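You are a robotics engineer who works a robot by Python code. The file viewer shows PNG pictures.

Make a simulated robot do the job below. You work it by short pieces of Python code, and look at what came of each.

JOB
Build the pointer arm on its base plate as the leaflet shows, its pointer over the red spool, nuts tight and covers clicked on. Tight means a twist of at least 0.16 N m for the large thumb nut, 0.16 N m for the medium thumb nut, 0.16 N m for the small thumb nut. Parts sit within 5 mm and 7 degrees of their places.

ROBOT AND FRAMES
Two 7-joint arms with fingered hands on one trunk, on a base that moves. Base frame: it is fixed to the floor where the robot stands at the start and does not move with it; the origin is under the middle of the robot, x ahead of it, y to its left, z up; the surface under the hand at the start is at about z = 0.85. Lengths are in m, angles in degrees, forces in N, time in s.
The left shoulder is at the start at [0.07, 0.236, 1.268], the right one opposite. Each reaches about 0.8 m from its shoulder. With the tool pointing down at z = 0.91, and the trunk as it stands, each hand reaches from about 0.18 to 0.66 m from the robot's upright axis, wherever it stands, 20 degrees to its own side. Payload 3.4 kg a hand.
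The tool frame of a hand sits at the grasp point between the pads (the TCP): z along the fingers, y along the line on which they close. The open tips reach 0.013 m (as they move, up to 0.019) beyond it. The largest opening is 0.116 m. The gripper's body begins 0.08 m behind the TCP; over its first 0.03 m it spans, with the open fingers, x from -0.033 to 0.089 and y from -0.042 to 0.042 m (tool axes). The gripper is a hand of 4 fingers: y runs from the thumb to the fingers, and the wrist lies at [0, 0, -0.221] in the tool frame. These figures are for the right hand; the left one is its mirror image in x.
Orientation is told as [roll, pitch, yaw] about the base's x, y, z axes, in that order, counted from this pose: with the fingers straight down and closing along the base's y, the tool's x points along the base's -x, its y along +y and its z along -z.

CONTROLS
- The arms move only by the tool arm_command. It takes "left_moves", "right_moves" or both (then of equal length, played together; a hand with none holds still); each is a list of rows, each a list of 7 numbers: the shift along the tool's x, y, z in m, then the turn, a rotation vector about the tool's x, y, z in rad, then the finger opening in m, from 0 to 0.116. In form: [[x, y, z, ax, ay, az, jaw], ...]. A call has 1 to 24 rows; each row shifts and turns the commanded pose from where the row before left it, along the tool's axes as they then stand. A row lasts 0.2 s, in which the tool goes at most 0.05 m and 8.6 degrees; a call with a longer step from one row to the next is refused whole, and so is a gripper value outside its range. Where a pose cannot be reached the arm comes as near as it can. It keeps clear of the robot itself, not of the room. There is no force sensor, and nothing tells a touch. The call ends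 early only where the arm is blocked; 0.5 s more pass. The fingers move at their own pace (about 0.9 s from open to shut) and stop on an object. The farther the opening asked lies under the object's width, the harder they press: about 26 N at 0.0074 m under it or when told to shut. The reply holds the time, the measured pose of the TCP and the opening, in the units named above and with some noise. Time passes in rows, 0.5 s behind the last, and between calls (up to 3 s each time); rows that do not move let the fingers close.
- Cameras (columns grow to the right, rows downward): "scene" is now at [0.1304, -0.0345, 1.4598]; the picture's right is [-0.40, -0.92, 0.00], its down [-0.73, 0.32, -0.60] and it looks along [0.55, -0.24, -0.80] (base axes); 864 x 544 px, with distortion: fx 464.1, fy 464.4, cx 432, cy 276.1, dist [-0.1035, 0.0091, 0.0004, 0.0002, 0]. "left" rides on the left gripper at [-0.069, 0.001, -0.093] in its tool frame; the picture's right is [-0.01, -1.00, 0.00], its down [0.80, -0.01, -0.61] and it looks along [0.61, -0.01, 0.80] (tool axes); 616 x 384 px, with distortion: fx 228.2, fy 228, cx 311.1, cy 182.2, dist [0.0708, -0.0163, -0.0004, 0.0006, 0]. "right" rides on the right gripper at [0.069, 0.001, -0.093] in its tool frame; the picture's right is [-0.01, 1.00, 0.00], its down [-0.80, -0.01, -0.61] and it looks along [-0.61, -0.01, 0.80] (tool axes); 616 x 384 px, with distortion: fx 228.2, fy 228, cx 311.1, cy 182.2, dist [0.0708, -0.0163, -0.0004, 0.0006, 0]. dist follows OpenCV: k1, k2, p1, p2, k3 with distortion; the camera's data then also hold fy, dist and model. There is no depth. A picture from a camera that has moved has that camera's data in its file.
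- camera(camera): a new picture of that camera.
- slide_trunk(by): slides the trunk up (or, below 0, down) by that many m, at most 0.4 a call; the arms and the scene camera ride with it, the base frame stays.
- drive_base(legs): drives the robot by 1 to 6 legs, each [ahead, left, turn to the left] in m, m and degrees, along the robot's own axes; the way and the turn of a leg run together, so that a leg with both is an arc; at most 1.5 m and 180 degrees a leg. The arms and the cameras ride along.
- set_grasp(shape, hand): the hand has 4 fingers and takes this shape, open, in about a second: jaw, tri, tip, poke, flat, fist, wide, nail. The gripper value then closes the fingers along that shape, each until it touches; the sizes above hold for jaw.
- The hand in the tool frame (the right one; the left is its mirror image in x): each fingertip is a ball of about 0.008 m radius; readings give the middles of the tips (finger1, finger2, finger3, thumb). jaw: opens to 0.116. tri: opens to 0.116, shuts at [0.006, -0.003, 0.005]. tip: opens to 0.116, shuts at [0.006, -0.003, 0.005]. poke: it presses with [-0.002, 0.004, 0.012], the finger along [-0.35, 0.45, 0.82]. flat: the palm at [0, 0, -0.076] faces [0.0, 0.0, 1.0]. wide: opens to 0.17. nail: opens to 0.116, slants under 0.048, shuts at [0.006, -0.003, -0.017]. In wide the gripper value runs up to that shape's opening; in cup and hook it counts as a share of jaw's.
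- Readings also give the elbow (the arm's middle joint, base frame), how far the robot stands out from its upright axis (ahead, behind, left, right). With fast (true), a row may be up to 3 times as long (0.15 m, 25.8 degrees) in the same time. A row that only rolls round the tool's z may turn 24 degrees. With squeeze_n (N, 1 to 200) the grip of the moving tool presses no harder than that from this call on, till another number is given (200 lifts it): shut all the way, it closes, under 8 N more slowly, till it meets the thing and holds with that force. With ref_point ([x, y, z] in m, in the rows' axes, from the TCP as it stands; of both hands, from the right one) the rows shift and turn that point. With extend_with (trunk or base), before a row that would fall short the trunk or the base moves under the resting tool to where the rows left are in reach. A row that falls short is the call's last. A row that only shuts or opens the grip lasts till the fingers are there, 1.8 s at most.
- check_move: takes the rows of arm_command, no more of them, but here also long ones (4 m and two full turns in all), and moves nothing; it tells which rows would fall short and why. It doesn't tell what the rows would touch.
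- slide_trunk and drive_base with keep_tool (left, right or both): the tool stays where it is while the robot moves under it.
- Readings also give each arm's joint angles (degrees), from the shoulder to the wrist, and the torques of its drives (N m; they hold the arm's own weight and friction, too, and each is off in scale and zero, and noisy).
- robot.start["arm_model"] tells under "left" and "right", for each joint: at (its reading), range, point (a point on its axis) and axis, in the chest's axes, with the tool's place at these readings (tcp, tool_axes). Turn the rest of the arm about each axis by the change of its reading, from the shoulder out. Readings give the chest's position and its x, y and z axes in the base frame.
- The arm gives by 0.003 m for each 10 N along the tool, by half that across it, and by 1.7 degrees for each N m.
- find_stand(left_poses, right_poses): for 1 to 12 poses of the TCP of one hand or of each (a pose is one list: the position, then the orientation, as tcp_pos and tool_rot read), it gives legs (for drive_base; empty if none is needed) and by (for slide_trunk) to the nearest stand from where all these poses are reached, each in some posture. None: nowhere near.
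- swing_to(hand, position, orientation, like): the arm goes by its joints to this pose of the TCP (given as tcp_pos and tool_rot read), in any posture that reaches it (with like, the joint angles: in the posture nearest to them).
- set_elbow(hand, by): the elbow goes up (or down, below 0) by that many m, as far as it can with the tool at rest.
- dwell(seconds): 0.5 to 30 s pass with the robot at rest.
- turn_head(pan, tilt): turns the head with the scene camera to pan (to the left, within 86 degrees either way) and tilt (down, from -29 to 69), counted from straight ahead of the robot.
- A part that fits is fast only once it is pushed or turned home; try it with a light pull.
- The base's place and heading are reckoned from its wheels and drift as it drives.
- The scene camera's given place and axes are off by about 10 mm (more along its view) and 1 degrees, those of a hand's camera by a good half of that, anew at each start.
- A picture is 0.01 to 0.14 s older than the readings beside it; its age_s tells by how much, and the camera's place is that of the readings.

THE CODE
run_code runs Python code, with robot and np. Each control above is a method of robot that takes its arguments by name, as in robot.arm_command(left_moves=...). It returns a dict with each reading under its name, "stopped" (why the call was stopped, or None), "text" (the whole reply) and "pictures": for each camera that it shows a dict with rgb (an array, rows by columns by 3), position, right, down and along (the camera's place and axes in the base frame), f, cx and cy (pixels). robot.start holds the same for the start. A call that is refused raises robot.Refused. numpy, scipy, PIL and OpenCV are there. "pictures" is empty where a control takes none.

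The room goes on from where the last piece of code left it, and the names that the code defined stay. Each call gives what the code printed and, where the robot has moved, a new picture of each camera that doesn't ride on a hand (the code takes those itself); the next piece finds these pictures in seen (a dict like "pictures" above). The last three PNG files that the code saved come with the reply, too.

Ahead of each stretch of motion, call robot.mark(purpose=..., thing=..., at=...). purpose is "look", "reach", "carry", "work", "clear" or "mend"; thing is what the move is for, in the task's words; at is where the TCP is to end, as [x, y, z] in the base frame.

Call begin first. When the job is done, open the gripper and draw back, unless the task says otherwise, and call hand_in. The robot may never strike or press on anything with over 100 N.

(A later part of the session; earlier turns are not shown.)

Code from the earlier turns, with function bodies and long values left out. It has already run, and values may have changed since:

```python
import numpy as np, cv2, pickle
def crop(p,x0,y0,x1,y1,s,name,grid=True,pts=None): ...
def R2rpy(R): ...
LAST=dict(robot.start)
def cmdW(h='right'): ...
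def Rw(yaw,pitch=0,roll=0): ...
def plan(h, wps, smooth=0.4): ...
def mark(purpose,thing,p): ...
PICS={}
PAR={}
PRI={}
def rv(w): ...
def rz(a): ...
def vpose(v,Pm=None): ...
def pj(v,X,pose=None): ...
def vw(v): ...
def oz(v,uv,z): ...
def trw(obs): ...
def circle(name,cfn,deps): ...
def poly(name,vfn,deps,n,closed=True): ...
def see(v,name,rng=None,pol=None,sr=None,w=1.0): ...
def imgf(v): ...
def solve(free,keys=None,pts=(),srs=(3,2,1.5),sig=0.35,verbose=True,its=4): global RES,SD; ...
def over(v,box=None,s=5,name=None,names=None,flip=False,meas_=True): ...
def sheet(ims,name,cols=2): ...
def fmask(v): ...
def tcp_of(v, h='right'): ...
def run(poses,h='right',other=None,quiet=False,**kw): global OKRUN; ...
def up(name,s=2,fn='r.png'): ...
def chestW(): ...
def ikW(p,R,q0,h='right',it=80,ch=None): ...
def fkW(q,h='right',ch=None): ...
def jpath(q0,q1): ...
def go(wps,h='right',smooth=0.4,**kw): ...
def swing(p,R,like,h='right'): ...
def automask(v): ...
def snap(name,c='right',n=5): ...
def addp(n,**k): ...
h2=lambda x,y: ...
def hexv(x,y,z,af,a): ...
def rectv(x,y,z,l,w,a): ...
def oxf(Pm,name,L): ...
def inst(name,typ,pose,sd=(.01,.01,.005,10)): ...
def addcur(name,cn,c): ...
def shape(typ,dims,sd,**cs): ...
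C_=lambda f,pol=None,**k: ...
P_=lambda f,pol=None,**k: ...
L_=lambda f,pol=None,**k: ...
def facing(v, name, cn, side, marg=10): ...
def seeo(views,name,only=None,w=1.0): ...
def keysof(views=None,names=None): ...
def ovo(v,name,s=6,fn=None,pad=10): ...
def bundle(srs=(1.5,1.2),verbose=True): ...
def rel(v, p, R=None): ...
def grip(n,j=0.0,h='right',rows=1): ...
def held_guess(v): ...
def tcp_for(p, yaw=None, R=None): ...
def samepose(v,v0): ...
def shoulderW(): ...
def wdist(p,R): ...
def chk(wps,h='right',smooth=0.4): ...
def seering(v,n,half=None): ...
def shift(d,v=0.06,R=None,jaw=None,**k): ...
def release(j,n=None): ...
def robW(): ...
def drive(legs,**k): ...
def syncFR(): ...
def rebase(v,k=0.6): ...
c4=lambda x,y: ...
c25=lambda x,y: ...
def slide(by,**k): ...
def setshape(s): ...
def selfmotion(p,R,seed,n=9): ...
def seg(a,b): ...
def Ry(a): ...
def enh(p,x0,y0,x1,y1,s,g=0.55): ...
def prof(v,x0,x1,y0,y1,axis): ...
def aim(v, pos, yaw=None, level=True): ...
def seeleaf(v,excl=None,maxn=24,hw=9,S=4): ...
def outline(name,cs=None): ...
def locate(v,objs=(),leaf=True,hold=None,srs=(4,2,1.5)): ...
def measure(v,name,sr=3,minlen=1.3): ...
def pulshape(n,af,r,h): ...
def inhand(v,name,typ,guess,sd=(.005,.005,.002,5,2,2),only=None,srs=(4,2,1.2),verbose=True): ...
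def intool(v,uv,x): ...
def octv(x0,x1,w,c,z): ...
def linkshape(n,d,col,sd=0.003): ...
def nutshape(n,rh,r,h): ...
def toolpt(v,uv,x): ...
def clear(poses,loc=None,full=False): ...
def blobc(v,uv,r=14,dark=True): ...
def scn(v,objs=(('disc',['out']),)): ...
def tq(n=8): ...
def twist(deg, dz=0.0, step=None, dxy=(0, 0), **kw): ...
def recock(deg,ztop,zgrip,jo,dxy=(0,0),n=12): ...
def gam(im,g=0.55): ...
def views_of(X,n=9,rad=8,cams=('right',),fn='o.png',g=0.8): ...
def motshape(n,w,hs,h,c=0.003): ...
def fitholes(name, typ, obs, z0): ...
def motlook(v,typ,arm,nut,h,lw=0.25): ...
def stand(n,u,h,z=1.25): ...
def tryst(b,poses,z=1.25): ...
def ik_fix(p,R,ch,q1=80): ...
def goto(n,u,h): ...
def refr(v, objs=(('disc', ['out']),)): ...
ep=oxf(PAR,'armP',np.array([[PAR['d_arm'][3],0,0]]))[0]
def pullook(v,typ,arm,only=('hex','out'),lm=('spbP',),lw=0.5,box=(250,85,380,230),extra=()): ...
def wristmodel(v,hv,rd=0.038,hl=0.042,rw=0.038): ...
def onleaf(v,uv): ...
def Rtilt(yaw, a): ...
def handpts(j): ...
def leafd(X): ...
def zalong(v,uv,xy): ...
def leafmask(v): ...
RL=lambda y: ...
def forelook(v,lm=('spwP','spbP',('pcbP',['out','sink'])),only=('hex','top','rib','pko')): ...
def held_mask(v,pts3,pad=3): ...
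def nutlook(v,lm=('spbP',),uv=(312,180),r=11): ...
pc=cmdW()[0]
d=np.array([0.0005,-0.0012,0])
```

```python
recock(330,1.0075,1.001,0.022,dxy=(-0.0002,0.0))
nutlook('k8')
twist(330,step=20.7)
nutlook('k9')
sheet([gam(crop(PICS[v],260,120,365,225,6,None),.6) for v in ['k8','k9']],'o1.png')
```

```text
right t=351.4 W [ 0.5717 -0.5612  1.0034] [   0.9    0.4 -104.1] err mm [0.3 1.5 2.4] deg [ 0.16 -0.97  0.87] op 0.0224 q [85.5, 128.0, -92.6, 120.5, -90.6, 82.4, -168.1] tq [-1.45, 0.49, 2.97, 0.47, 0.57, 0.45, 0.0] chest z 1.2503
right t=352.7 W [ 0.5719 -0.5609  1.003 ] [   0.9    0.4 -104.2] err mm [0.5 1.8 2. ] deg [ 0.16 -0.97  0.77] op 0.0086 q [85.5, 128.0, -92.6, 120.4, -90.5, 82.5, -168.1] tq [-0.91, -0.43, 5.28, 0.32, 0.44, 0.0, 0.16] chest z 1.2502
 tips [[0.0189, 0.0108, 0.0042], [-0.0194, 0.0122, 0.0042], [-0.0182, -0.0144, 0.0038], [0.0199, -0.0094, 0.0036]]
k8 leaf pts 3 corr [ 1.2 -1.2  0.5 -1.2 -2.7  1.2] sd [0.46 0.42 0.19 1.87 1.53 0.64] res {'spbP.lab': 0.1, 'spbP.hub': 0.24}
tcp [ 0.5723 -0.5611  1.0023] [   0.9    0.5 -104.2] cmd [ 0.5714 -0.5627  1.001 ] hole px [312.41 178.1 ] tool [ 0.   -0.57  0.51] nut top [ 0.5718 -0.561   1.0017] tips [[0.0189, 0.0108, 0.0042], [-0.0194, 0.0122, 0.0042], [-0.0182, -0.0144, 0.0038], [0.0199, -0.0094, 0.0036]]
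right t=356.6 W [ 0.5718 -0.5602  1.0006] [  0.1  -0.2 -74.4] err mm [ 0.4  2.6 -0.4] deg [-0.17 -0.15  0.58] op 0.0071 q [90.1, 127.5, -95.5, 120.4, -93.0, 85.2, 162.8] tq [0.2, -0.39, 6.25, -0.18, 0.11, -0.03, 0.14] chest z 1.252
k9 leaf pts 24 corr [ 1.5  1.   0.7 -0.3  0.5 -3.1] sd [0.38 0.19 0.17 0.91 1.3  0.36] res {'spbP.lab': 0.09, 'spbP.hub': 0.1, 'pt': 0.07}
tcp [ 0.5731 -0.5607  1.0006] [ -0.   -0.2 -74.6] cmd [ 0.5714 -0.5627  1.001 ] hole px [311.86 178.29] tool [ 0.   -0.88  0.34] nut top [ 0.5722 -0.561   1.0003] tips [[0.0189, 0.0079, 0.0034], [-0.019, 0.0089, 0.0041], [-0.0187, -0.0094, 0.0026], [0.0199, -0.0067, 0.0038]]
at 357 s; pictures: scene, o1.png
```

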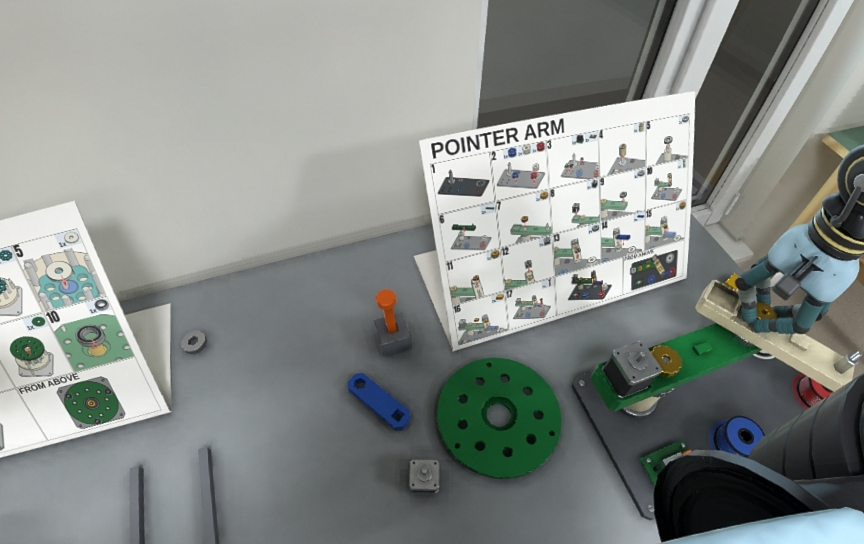

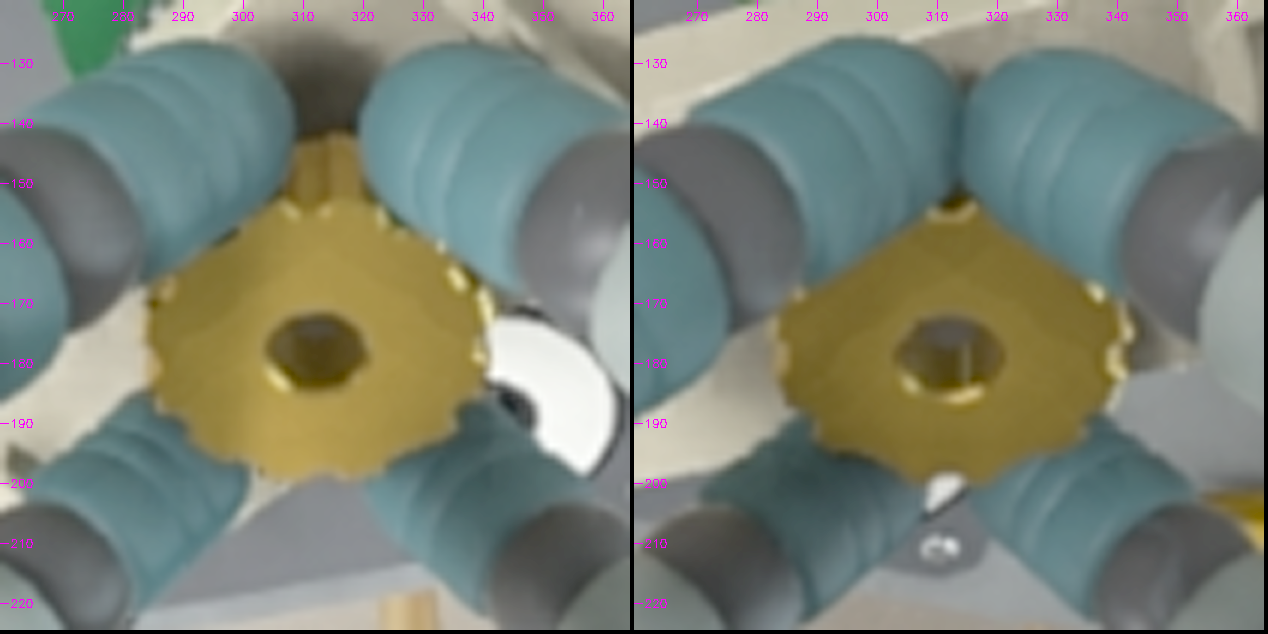

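```python
recock(288,1.0075,0.9998,0.021,dxy=(-0.0005,-0.0005))
nutlook('k10')
twist(293,step=21)
nutlook('k11')
sheet([gam(crop(PICS[v],260,120,365,225,6,None),.6) for v in ['k10','k11']],'o1.png')
```

```text
right t=360.3 W [ 0.5711 -0.561   0.9988] [   0.1    0.2 -146.2] err mm [ 0.2  2.2 -1. ] deg [ 0.03 -0.22  0.78] op 0.0204 q [85.9, 127.7, -93.2, 120.3, -91.1, 83.0, -125.7] tq [-0.6, 0.22, 6.02, -0.42, 0.15, 0.01, 0.04] chest z 1.2481
right t=361.4 W [ 0.5711 -0.5608  0.9984] [   0.1    0.2 -146.2] err mm [ 0.2  2.4 -1.4] deg [ 0.03 -0.22  0.78] op 0.0089 q [85.9, 127.7, -93.3, 120.4, -91.1, 82.9, -125.7] tq [0.28, 1.05, 6.27, -0.43, -0.02, -0.06, 0.08] chest z 1.248
 tips [[0.019, 0.0128, 0.0043], [-0.0187, 0.01, 0.0042], [-0.0197, -0.0084, 0.0033], [0.0194, -0.011, 0.0039]]
k10 leaf pts 0 corr [ 0.3 -2.1 -0.7 -0.5 -0.2  0.3] sd [1.2  0.67 1.64 1.96 1.94 1.98] res {'spbP.lab': 0.03}
tcp [ 0.5699 -0.5619  0.9969] [   0.1    0.2 -146.4] cmd [ 0.5709 -0.5632  0.9998] hole px [313.28 180.15] tool [ 0.   -0.12 -1.29] nut top [ 0.5698 -0.5618  0.9982] tips [[0.019, 0.0128, 0.0043], [-0.0187, 0.01, 0.0042], [-0.0197, -0.0084, 0.0033], [0.0194, -0.011, 0.0039]]
right t=364.9 W [ 0.5711 -0.5623  0.9988] [  0.1  -0.2 -79.2] err mm [ 0.2  0.9 -1. ] deg [-0.18 -0.13  0.78] op 0.006 q [91.1, 127.9, -96.5, 120.5, -93.6, 85.2, 167.3] tq [0.45, -0.04, 6.77, 0.03, 0.18, 0.02, 0.16] chest z 1.2518
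k11 leaf pts 24 corr [ 2.1 -0.2 -0.6 -0.7 -0.4 -0.4] sd [0.38 0.2  0.16 0.99 1.26 0.41] res {'spbP.lab': 0.07, 'spbP.hub': 0.2, 'pt': 0.07}
tcp [ 0.5714 -0.5614  0.998 ] [  0.2  -0.2 -79.4] cmd [ 0.5709 -0.5632  0.9998] hole px [313.67 180.16] tool [ 0.    0.08 -1.31] nut top [ 0.5715 -0.5614  0.9993] tips [[0.0193, 0.0093, 0.0038], [-0.0186, 0.0094, 0.0031], [-0.0197, -0.0084, 0.0033], [0.0193, -0.0079, 0.0041]]
at 365 s; pictures: scene, o1.png
```

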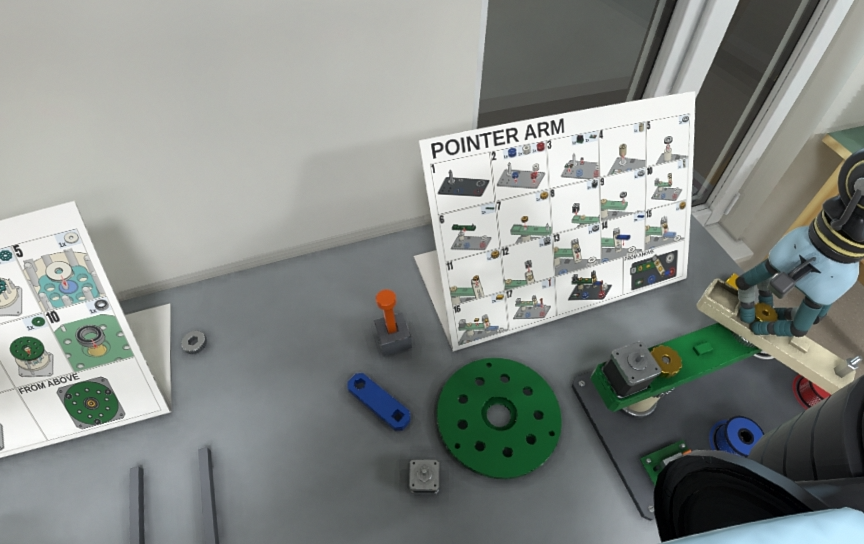

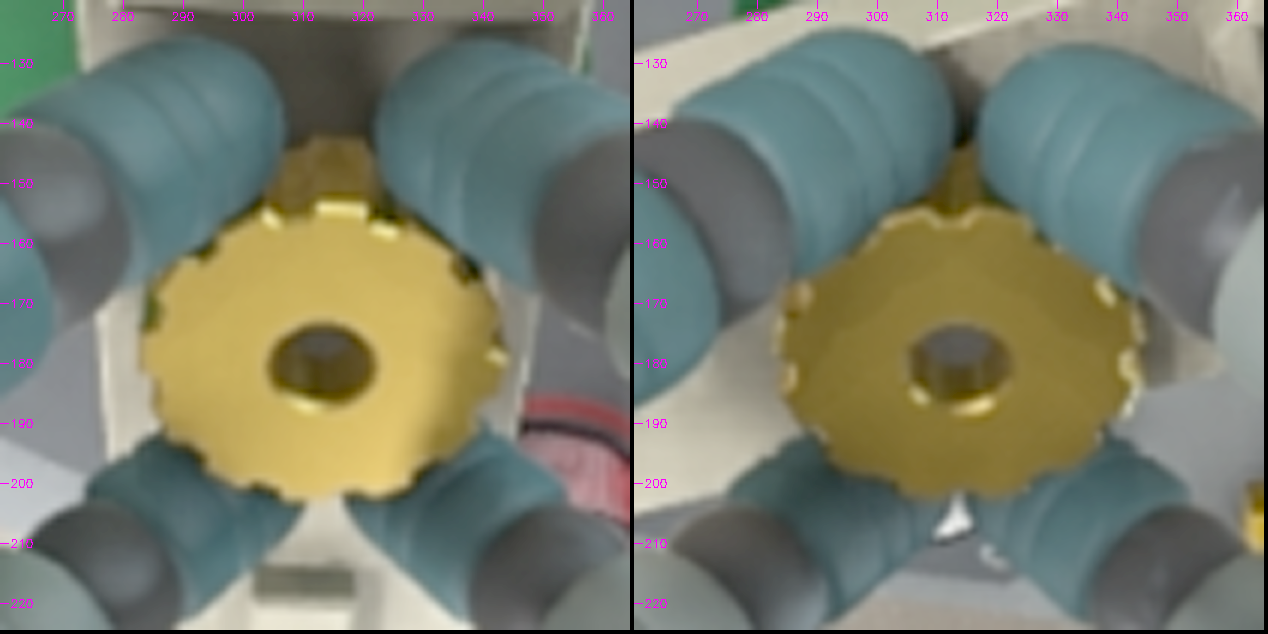

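```python
recock(293,1.0075,0.9998,0.021,dxy=(0.0003,0.0))
snap('k12');vs=['k12']
for i in range(2):
    twist(146,step=21);v='k%d'%(13+i);snap(v);vs.append(v)
    if LAST['right_joint torques'][6]>0.27 or not OKRUN:break
nutlook('k15')
sheet([gam(crop(PICS[v],265,125,360,220,6,None),.7) for v in vs],'o1.png',3)
```

```text
right t=368.5 W [ 0.572  -0.5632  0.999 ] [   0.2    0.1 -146.6] err mm [ 0.8  0.  -0.8] deg [-0.11 -0.19  0.38] op 0.0211 q [87.2, 127.5, -94.3, 120.1, -91.9, 83.2, -125.5] tq [-0.58, -0.04, 6.0, -0.52, 0.13, -0.01, 0.02] chest z 1.2517
right t=369.6 W [ 0.5716 -0.5627  0.9987] [   0.2    0.1 -146.6] err mm [ 0.4  0.5 -1.1] deg [-0.11 -0.19  0.38] op 0.0075 q [87.2, 127.5, -94.4, 120.2, -91.9, 83.1, -125.5] tq [-0.37, 0.65, 6.21, -0.26, -0.06, -0.08, 0.11] chest z 1.2516
 tips [[0.0188, 0.0113, 0.0046], [-0.0193, 0.0103, 0.0041], [-0.0187, -0.0095, 0.0038], [0.0192, -0.01, 0.0032]]
right t=371.7 W [ 0.5695 -0.5605  0.9987] [-0.2 -0.2 67.8] err mm [-1.7  2.7 -1.1] deg [ 0.11 -0.26  0.78] op 0.0072 q [89.9, 127.7, -95.6, 120.2, -92.8, 84.7, 20.2] tq [0.41, -0.26, 6.58, -1.11, -0.54, -0.08, 0.22] chest z 1.2509
right t=373.7 W [ 0.5697 -0.561   0.9989] [ -0.1  -0.4 -78.7] err mm [-1.5  2.2 -0.9] deg [-0.41  0.02  0.28] op 0.0068 q [92.0, 127.8, -95.9, 120.5, -93.6, 86.7, 166.9] tq [0.51, -1.14, 6.81, -0.53, -0.15, -0.12, 0.13] chest z 1.248
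k15 leaf pts 24 corr [ 1.2  0.5 -0.2 -0.5  0.2 -0.6] sd [0.39 0.21 0.16 1.02 1.28 0.41] res {'spbP.lab': 0.08, 'spbP.hub': 0.21, 'pt': 0.09}
tcp [ 0.5721 -0.5613  0.9989] [  0.1  -0.3 -78.8] cmd [ 0.5712 -0.5632  0.9998] hole px [312.7  178.21] tool [ 0.   -0.43  0.42] nut top [ 0.5717 -0.5614  0.9984] tips [[0.0186, 0.0091, 0.0038], [-0.0185, 0.008, 0.0028], [-0.0197, -0.0078, 0.0047], [0.0194, -0.0089, 0.0026]]
at 374 s; pictures: scene, o1.png
```

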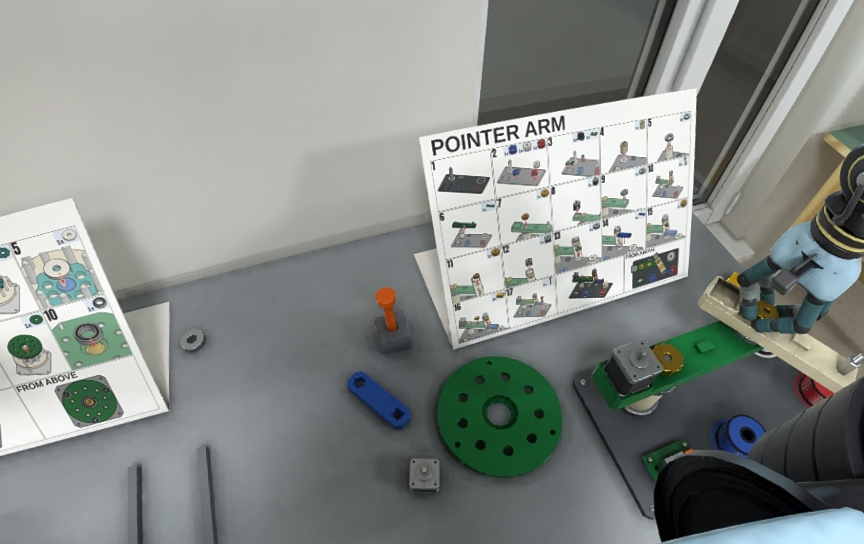

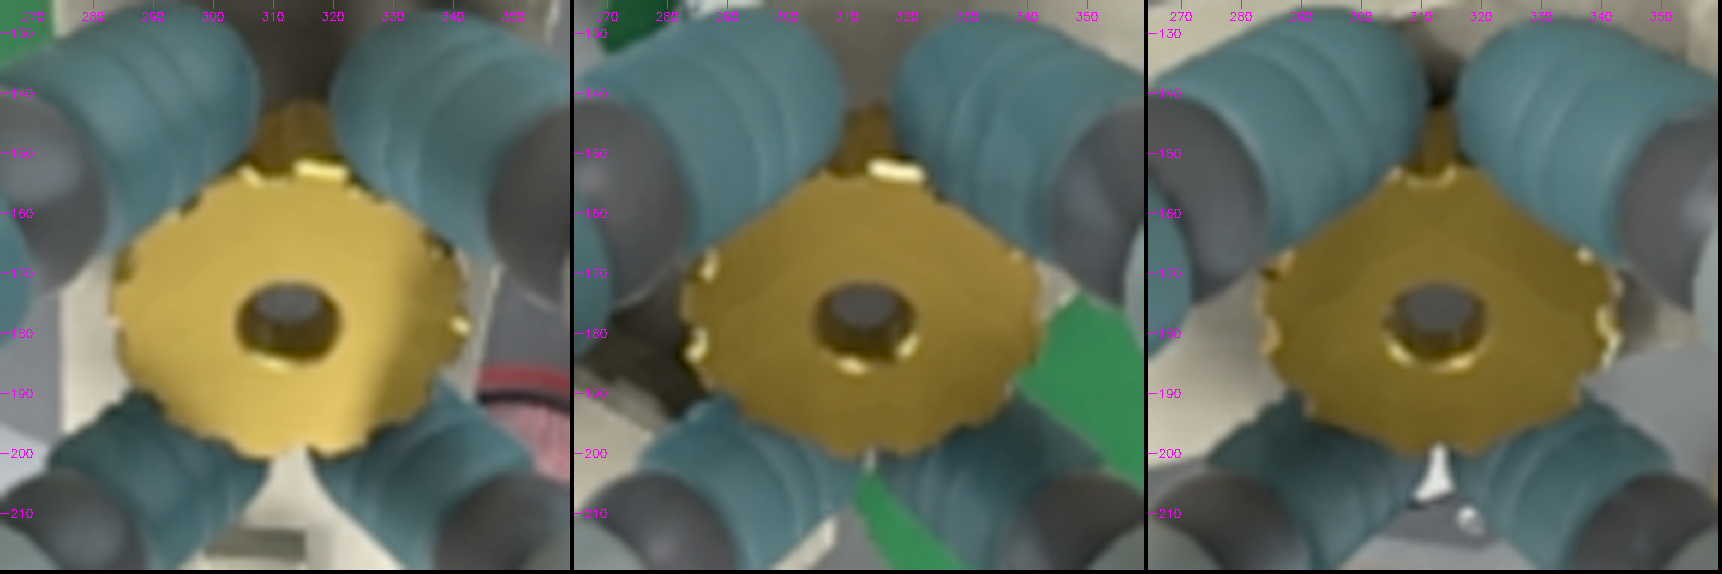

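```python
recock(292,1.0075,0.9988,0.021)
snap('k16');vs=['k16']
for i,a in enumerate([100,64,64,64]):
    twist(a,step=17);v='k%d'%(17+i);snap(v);vs.append(v)
    if LAST['right_joint torques'][6]>0.29 or not OKRUN:break
print(LAST['right_fingertips'])
sheet([gam(crop(PICS[v],265,125,360,220,6,None),.7) for v in vs],'o1.png',3)
```

```text
right t=377.4 W [ 0.5725 -0.5618  0.9985] [   0.3    0.1 -146.3] err mm [ 1.3  1.4 -0.3] deg [-0.2  -0.25  0.68] op 0.0203 q [87.2, 127.6, -93.2, 120.3, -91.4, 84.1, -125.7] tq [-0.66, 0.59, 5.92, -0.23, 0.18, -0.05, 0.04] chest z 1.2445
right t=378.7 W [ 0.5725 -0.5617  0.998 ] [   0.3    0.1 -146.4] err mm [ 1.3  1.5 -0.8] deg [-0.2  -0.25  0.58] op 0.0078 q [87.2, 127.6, -93.3, 120.3, -91.4, 84.0, -125.6] tq [-0.15, -0.14, 6.49, -0.27, 0.05, -0.01, 0.14] chest z 1.2444
 tips [[0.019, 0.0087, 0.0032], [-0.0185, 0.0077, 0.0028], [-0.0191, -0.0089, 0.0034], [0.0202, -0.0086, 0.0023]]
right t=380.6 W [ 0.5714 -0.5607  0.9971] [ -0.2   0.1 113.6] err mm [ 0.2  2.5 -1.7] deg [-0.01 -0.22  0.58] op 0.0079 q [89.0, 127.6, -94.6, 120.3, -92.2, 84.8, -25.5] tq [-0.37, -0.17, 6.62, -0.49, -0.19, -0.06, 0.13] chest z 1.2465
right t=382.0 W [ 0.5708 -0.5607  0.9977] [ 0.  0. 50.] err mm [-0.4  2.5 -1.1] deg [0.   0.   0.98] op 0.0074 q [89.3, 127.6, -94.4, 120.5, -92.3, 85.4, 38.2] tq [0.39, -0.14, 6.83, -0.67, -0.02, -0.48, 0.43] chest z 1.2437
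[[0.019, 0.0087, 0.0032], [-0.0192, 0.0091, 0.0038], [-0.0192, -0.0071, 0.0032], [0.0184, -0.0104, 0.0033]]
at 382 s; pictures: scene, o1.png
```

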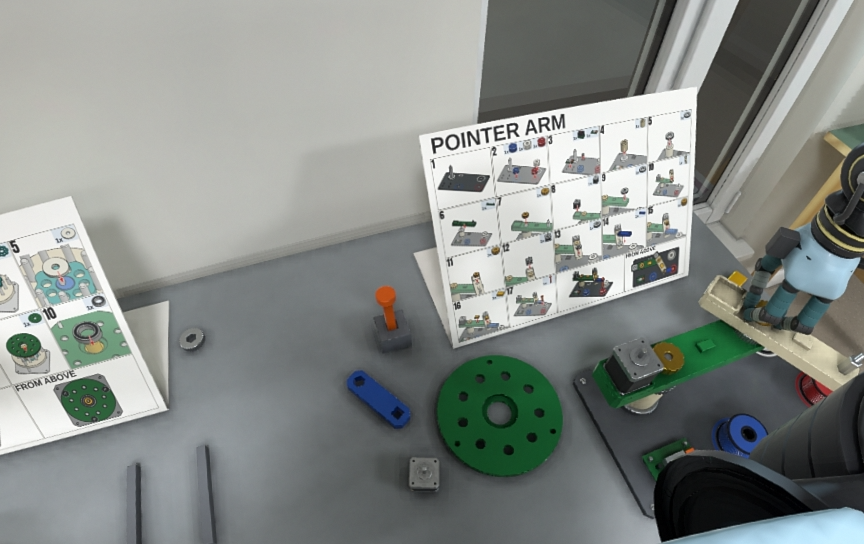

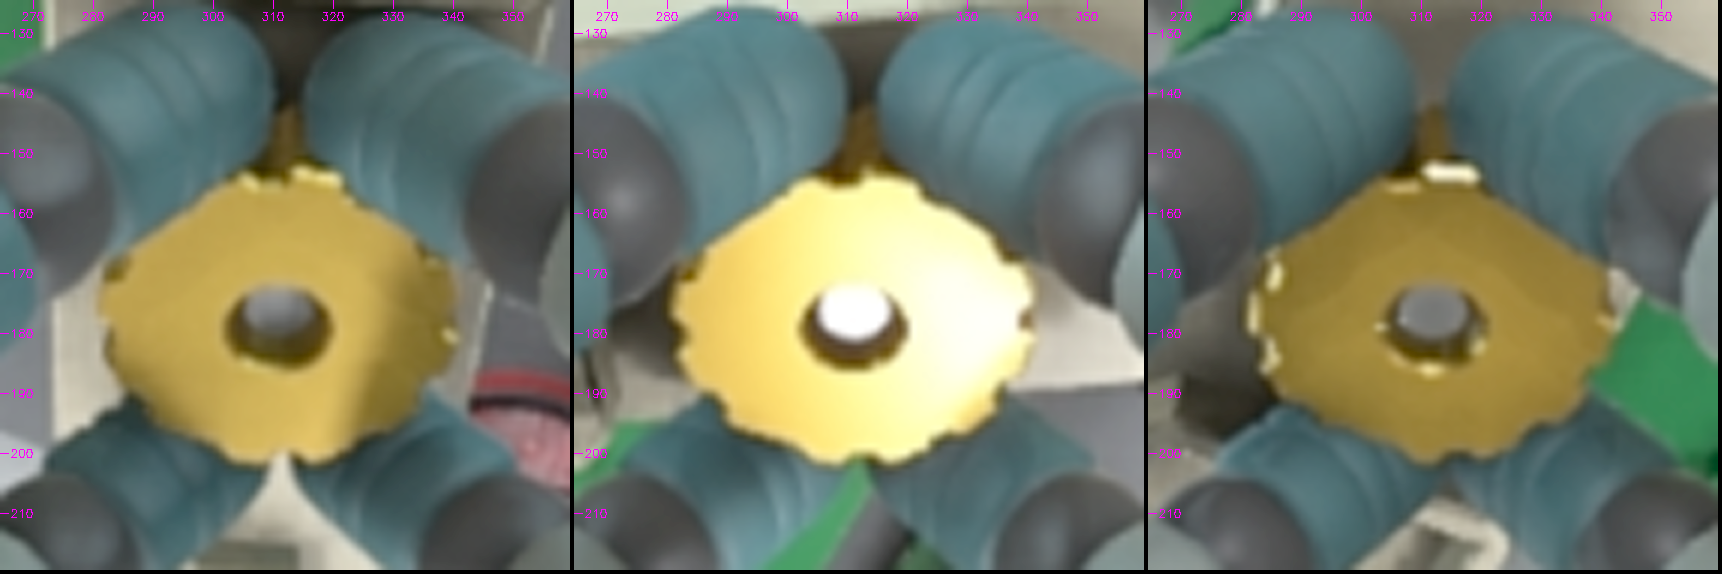

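```python
twist(18,step=6);snap('k19');print(LAST['right_fingertips'])
sheet([gam(crop(PICS[v],260,120,365,225,7,None),0.7) for v in ['k18','k19']],'o1.png',3)
```

```text
right t=383.1 W [ 0.5706 -0.5607  0.9976] [-0.1 -0.2 32.3] err mm [-0.6  2.6 -1.2] deg [ 0.02 -0.22  1.28] op 0.0066 q [91.1, 127.8, -96.2, 120.4, -93.4, 85.5, 55.9] tq [0.11, -0.66, 7.94, -1.08, -0.58, -0.46, 0.53] chest z 1.2492
[[0.0194, 0.0074, 0.003], [-0.0189, 0.0081, 0.004], [-0.0189, -0.0059, 0.0025], [0.02, -0.0078, 0.0026]]
at 383 s; pictures: scene, o1.png
```

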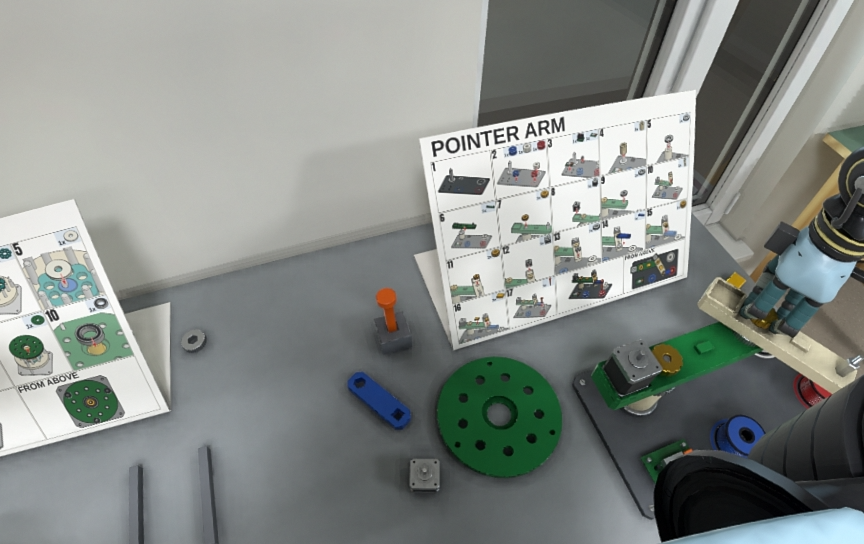

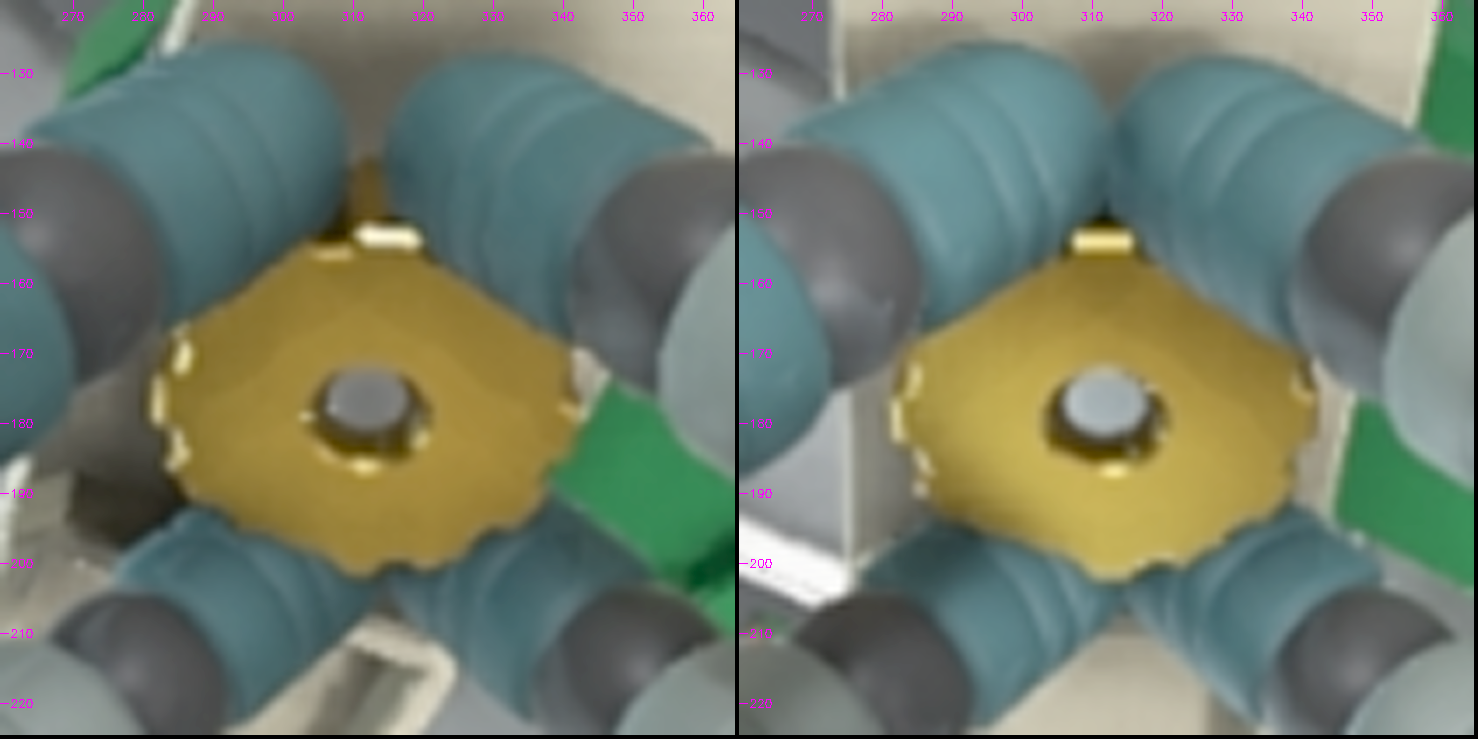

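```python
views_of([0.57,-0.11,0.875],9,8,cams=('right','scene'),fn='p1.png')
```

```text
[(0.236, 'p1'), (0.272, 'g6'), (0.291, 'S29'), (0.291, 'S31'), (0.292, 'S27'), (0.292, 'S28'), (0.294, 'S26'), (0.294, 'S30'), (0.295, 'S17'), (0.296, 'S10'), (0.296, 'S11'), (0.296, 'S13'), (0.296, 'S15'), (0.296, 'S16'), (0.296, 'S23'), (0.296, 'S24'), (0.297, 'S12'), (0.297, 'S14'), (0.297, 'S18'), (0.297, 'S21'), (0.297, 'S22'), (0.298, 'S19'), (0.298, 'S20'), (0.304, 'S5'), (0.312, 'S1'), (0.312, 'S2'), (0.312, 'S3'), (0.313, 'm1'), (0.313, 'S4'), (0.315, 'S25'), (0.364, 'S0'), (0.369, 'S6'), (0.371, 'v0'), (0.385, 'S9'), (0.386, 'S8'), (0.387, 'm7'), (0.388, 'S7'), (0.388, 'm6'), (0.393, 'n20'), (0.393, 'm5'), (0.394, 'n15'), (0.403, 'm4'), (0.407, 'g5'), (0.412, 'g11'), (0.419, 'g10'), (0.426, 'g9'), (0.426, 'n12'), (0.428, 'n9'), (0.428, 'n21'), (0.431, 'n22'), (0.434, 'v6'), (0.436, 'v4'), (0.44, 'v5'), (0.462, 'a5'), (0.466, 'a4'), (0.477, 'a3'), (0.523, 'R0'), (0.538, 'k19'), (0.561, 'q9'), (0.567, 'q6'), (0.575, 'q5')]
at 383 s; pictures: p1.png
```

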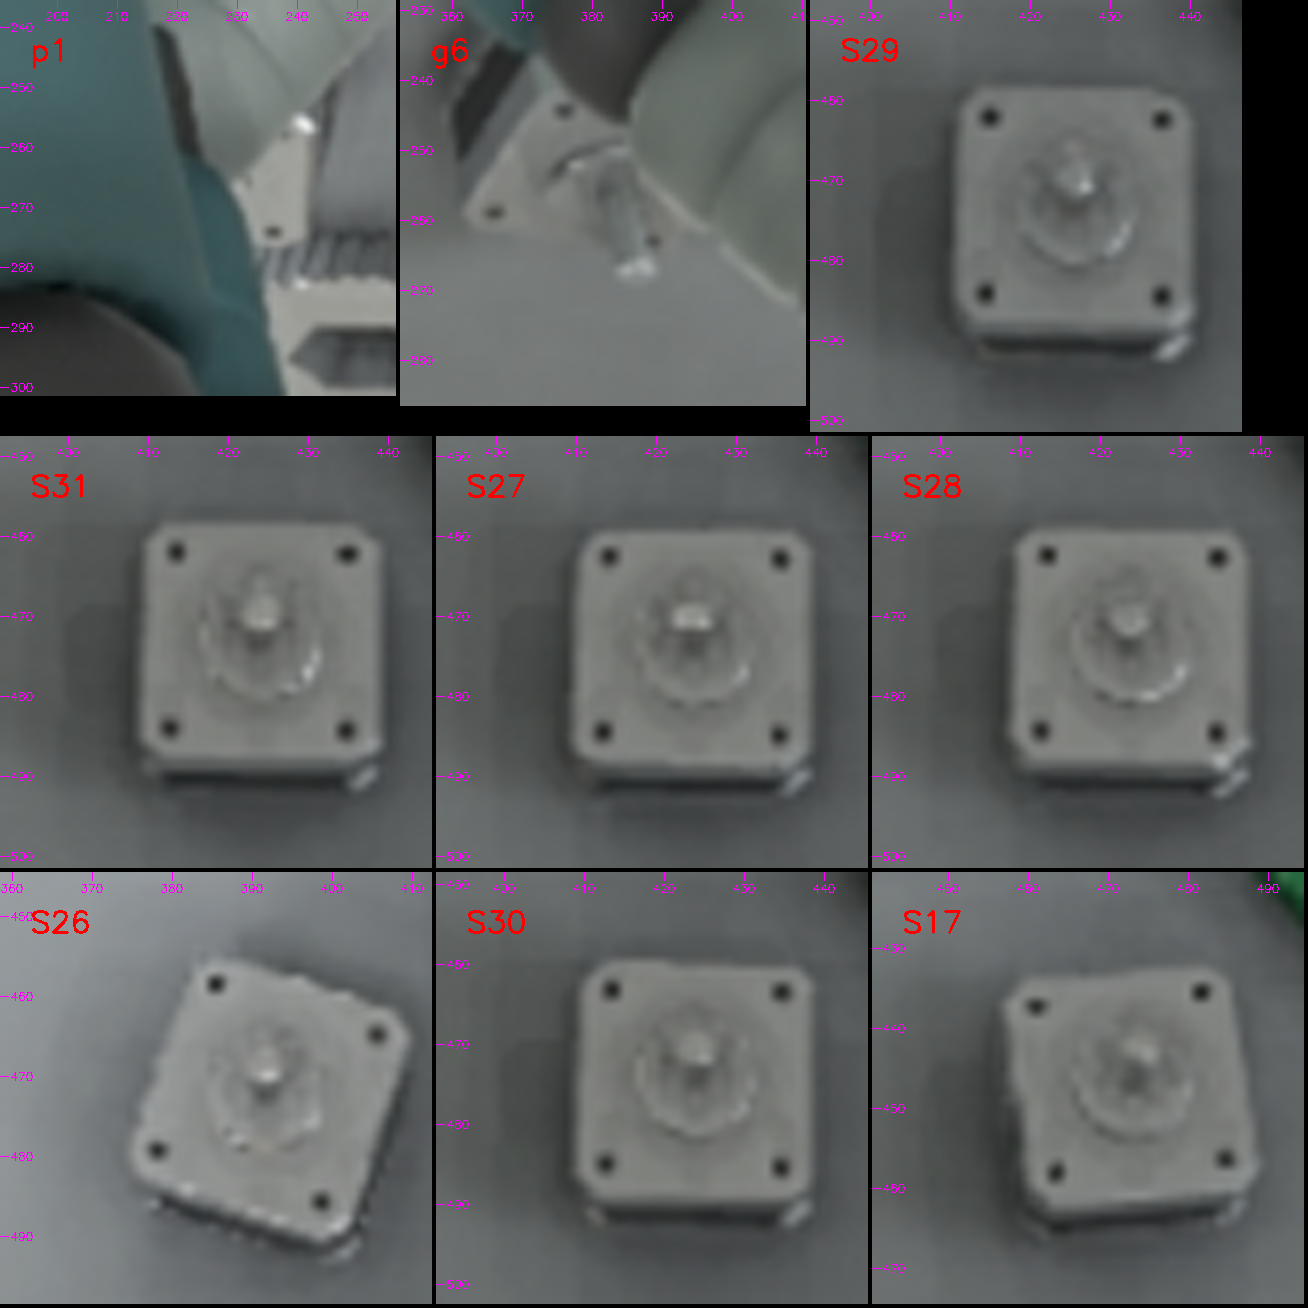

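```python
c,a,hs=fitholes('motS','motS',{'S27':[(413.1,462.5),(434.5,462.8),(434.3,484.8),(412.3,484.4)],'g6':[(375.8,244.2),(365.8,258.8),(388.7,263)],'S17':[(461,437.2),(481.6,435.5),(484.7,456.3),(463.5,458)]},0.882)
motshape('motS',0.035,hs,c[2]-0.849,0.003);PAR['d_motS'][4]=0.0013
inst('motS','motS',[*c,a])
ks=seeo(['S27','S26','S17','S25'],'motS')+seeo('g6','motS',['h0','h1','h2','h3'])+seeo(['m4','n20'],'motS',['top','bot'])
solve(['o_motS','d_motS'],keys=ks,srs=(2,1.5))
sheet([ovo(v,'motS',7) for v in ['S27','g6','m4','n20']],'o1.png',4)
scn('S32');ks=seeo('S32','foreP',['pko','pki','ph','top','bot']);PRI['o_foreP']=(np.array([0.5716,-0.5614,0.9836,-150.3,0,0]),np.array([.0004,.0004,.0005,1.5,.7,.7]));solve(['o_foreP'],keys=ks,srs=(3,2))
gam(ovo('S32','foreP',6,'p1.png'));
```

```text
err 0.008076553187488539 [ 0.5706 -0.1153  0.8735] -19.925321597057955 [0.013 0.013 0.013 0.013]
med|r| {'S17': 0.13, 'S25': 0.12, 'S26': 0.11, 'S27': 0.07, 'g6': 0.27, 'm4': 0.53, 'n20': 0.48}
o_motS [  0.5698  -0.1165   0.8744 -19.7957] sd [0.     0.     0.0001 0.1124]
d_motS [0.0348 0.013  0.0248 0.0028 0.0014] sd [0.0001 0.     0.0002 0.0002 0.    ]
med|r| {'S32': 0.33}
o_foreP [   0.5716   -0.5606    0.9833 -153.3098   -0.0314    1.0053] sd [0.0001 0.0003 0.0003 0.2029 0.2866 0.2148]
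at 383 s; pictures: o1.png, p1.png
```

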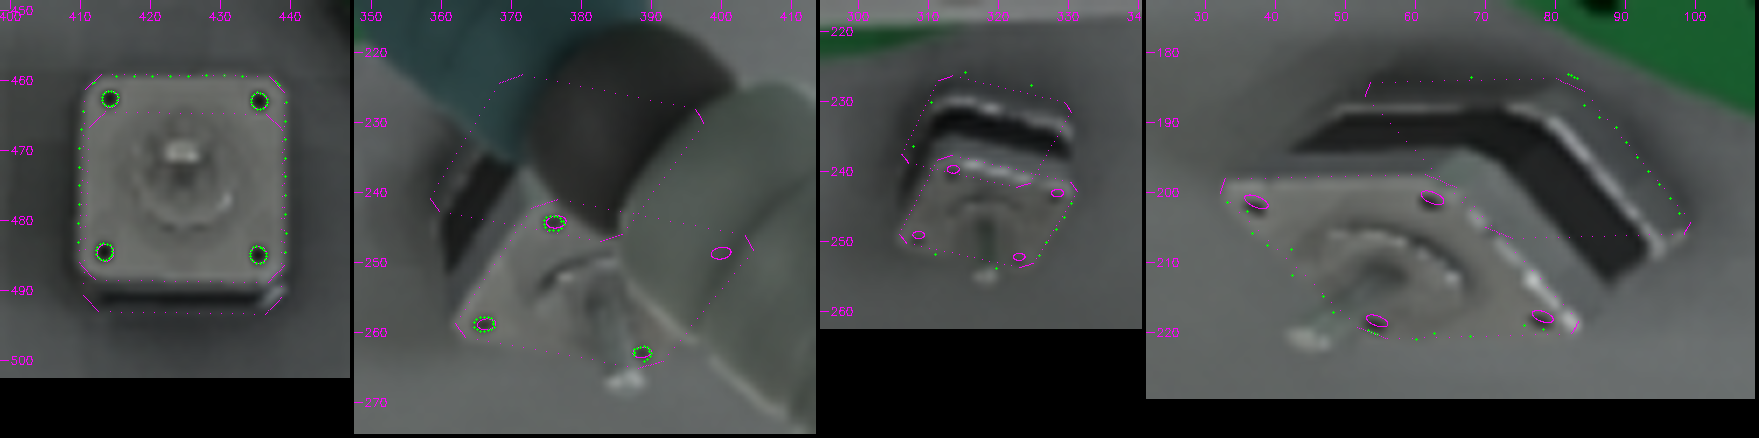

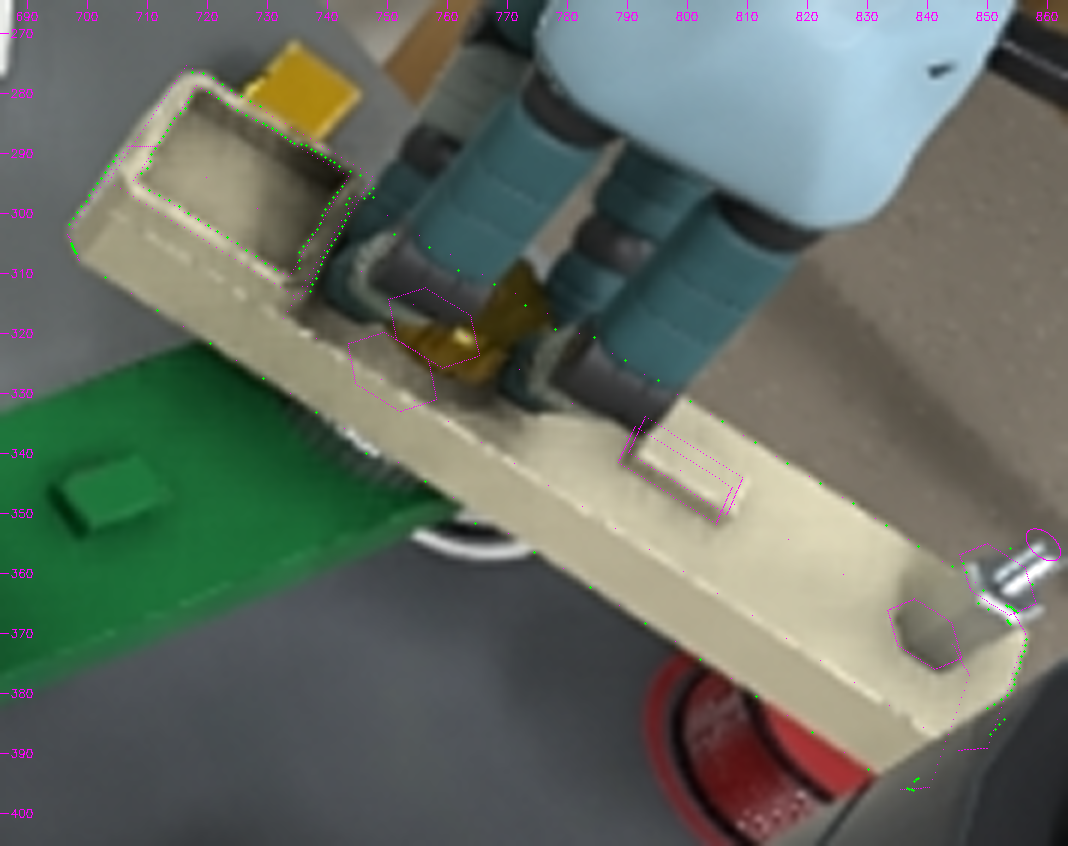

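```python
m=PAR['o_motS'].copy();ym=m[3]+135;p0=cmdW()[0];hov=np.array([m[0]+.003,m[1],0.915])
mark('clear','medium thumb nut',p0+[0,0,.05])
release(0.022)
wps=[(p0+[0,0,0.03],None,0.024,0.12),([0.62,-0.49,1.06],Rw(52),0.03),([0.665,-0.36,1.055],Rw(74),0.035),([0.66,-0.21,1.01],Rw(98),0.035),([0.585,-0.125,0.955],Rw(ym),0.035),(hov,None,0.035,0.1)]
P=plan('right',wps);clear(P);assert chk(wps)
run(P[:3],quiet=True)
mark('reach','small motor',[m[0],m[1],0.872])
run(P[3:])
snap('j1');up('j1');scn('S33')
```

```text
min leaf 0.104 wall 0.263
right t=389.7 W [ 0.5705 -0.1139  0.9124] [ -0.2   0.3 115.6] err mm [-2.3  2.6 -2.6] deg [-0.19 -0.31  0.37] op 0.0334 q [75.8, 40.2, -103.7, 137.8, -114.7, 83.4, 80.1] tq [7.88, 0.27, 4.58, 2.0, 0.03, 0.05, 0.05] chest z 1.2441
at 390 s; pictures: scene, r.png
```

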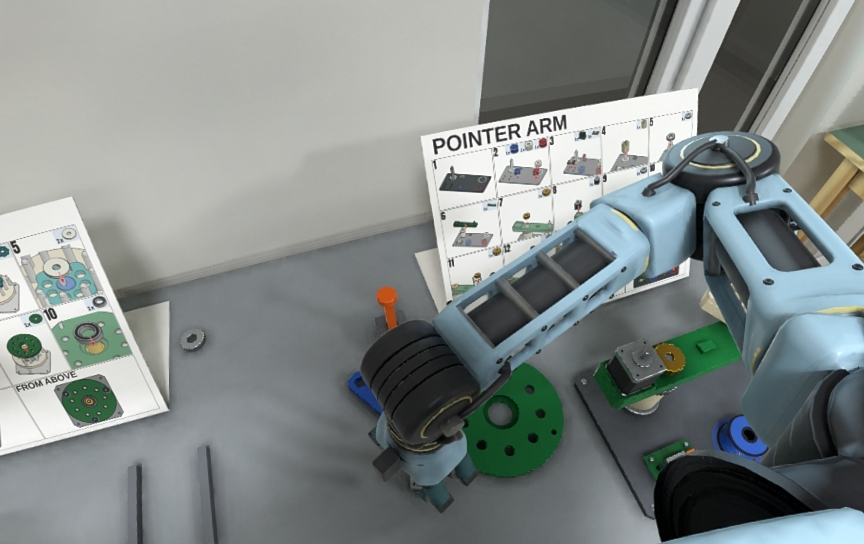

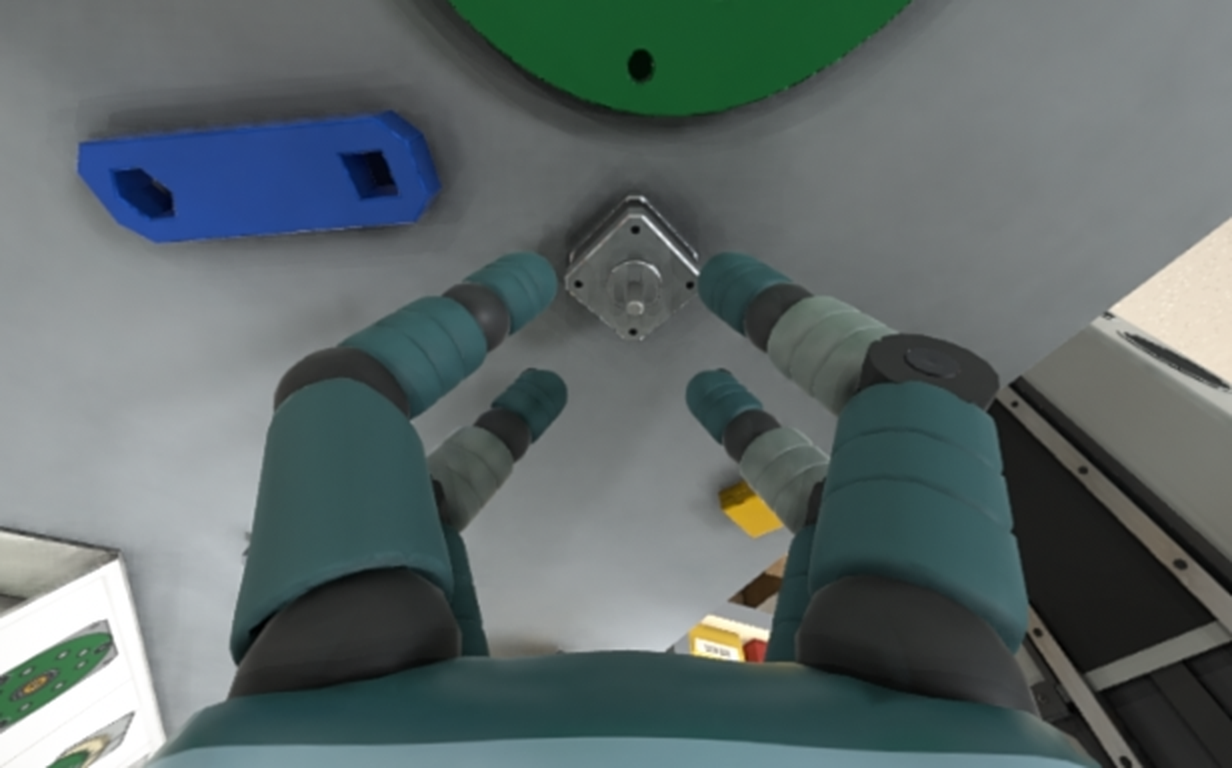

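```python
PRI['v_j1']=(np.zeros(6),np.array([.002,.002,.001,.002,.002,.002]))
ks=seeo('j1','disc',['out'])+seeo('j1','motS',['top']);solve(['v_j1'],keys=ks,srs=(6,3),verbose=False)
ks=seeo('j1','disc',['out'])+seeo('j1','motS')+seeo('j1','motS',['bot'])+keysof(['S27','S26','S17','S25','g6'],['motS']);solve(['v_j1','o_motS','d_motS'],keys=ks,srs=(2,1.5))
m=PAR['o_motS'].copy();ym=m[3]+135
p,R=rel('j1',m[:3]+[0,0,-0.002],Rw(ym));print(p-cmdW()[0],R2rpy(R))
go([(p+[0,0,.022],R,0.033,0.08),(p,R,0.031,0.06)],smooth=0.3)
grip(14)
snap('j2');inhand('j2','H','motS',list(m),sd=(.003,.003,.003,4,1,1),only=['top','h0','h1','h2','h3'],srs=(5,3,1.2))
over('j2',(245,115,380,230),6,'o1.png',['H.top','H.bot','H.h0','H.h1','H.h2','H.h3']);
```

```text
med|r| {'S17': 0.13, 'S25': 0.13, 'S26': 0.12, 'S27': 0.08, 'g6': 0.27, 'j1': 0.26}
o_motS [  0.5698  -0.1165   0.8743 -19.8819] sd [0.     0.     0.0001 0.0939]
d_motS [0.035  0.013  0.0221 0.0034 0.0013] sd [0.0001 0.     0.0004 0.0001 0.    ]
[-0.0013 -0.0018 -0.0418] [  0.1354  -0.3918 114.8465]
right t=391.3 W [ 0.5695 -0.1156  0.8717] [ -0.4   0.  115.7] err mm [-1.9  2.7 -1.5] deg [-0.13 -0.65  0.83] op 0.031 q [71.3, 40.2, -108.1, 133.8, -122.2, 79.2, 78.8] tq [7.6, 0.52, 4.5, 2.0, 0.08, 0.04, 0.03] chest z 1.2441
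right t=392.7 W [ 0.5697 -0.1158  0.8713] [ -0.4   0.  115.6] err mm [-1.8  2.6 -1.9] deg [-0.13 -0.65  0.73] op 0.0143 q [71.2, 40.2, -108.2, 133.7, -122.3, 79.2, 78.8] tq [8.19, -0.37, 4.88, 2.41, 0.08, 0.09, 0.12] chest z 1.244
 tips [[0.0195, 0.0138, 0.0036], [-0.0186, 0.0148, 0.0039], [-0.0188, -0.014, 0.0041], [0.0188, -0.012, 0.0047]]
in hand j2 tool xyz mm [-0.89  0.39 -4.29] world [  0.5712  -0.1162   0.8745 -19.3561  -0.5323   0.3687] sd [0.0001 0.0002 0.0002 0.2031 0.2805 0.3806] res 0.1
at 393 s; pictures: scene, o1.png
```

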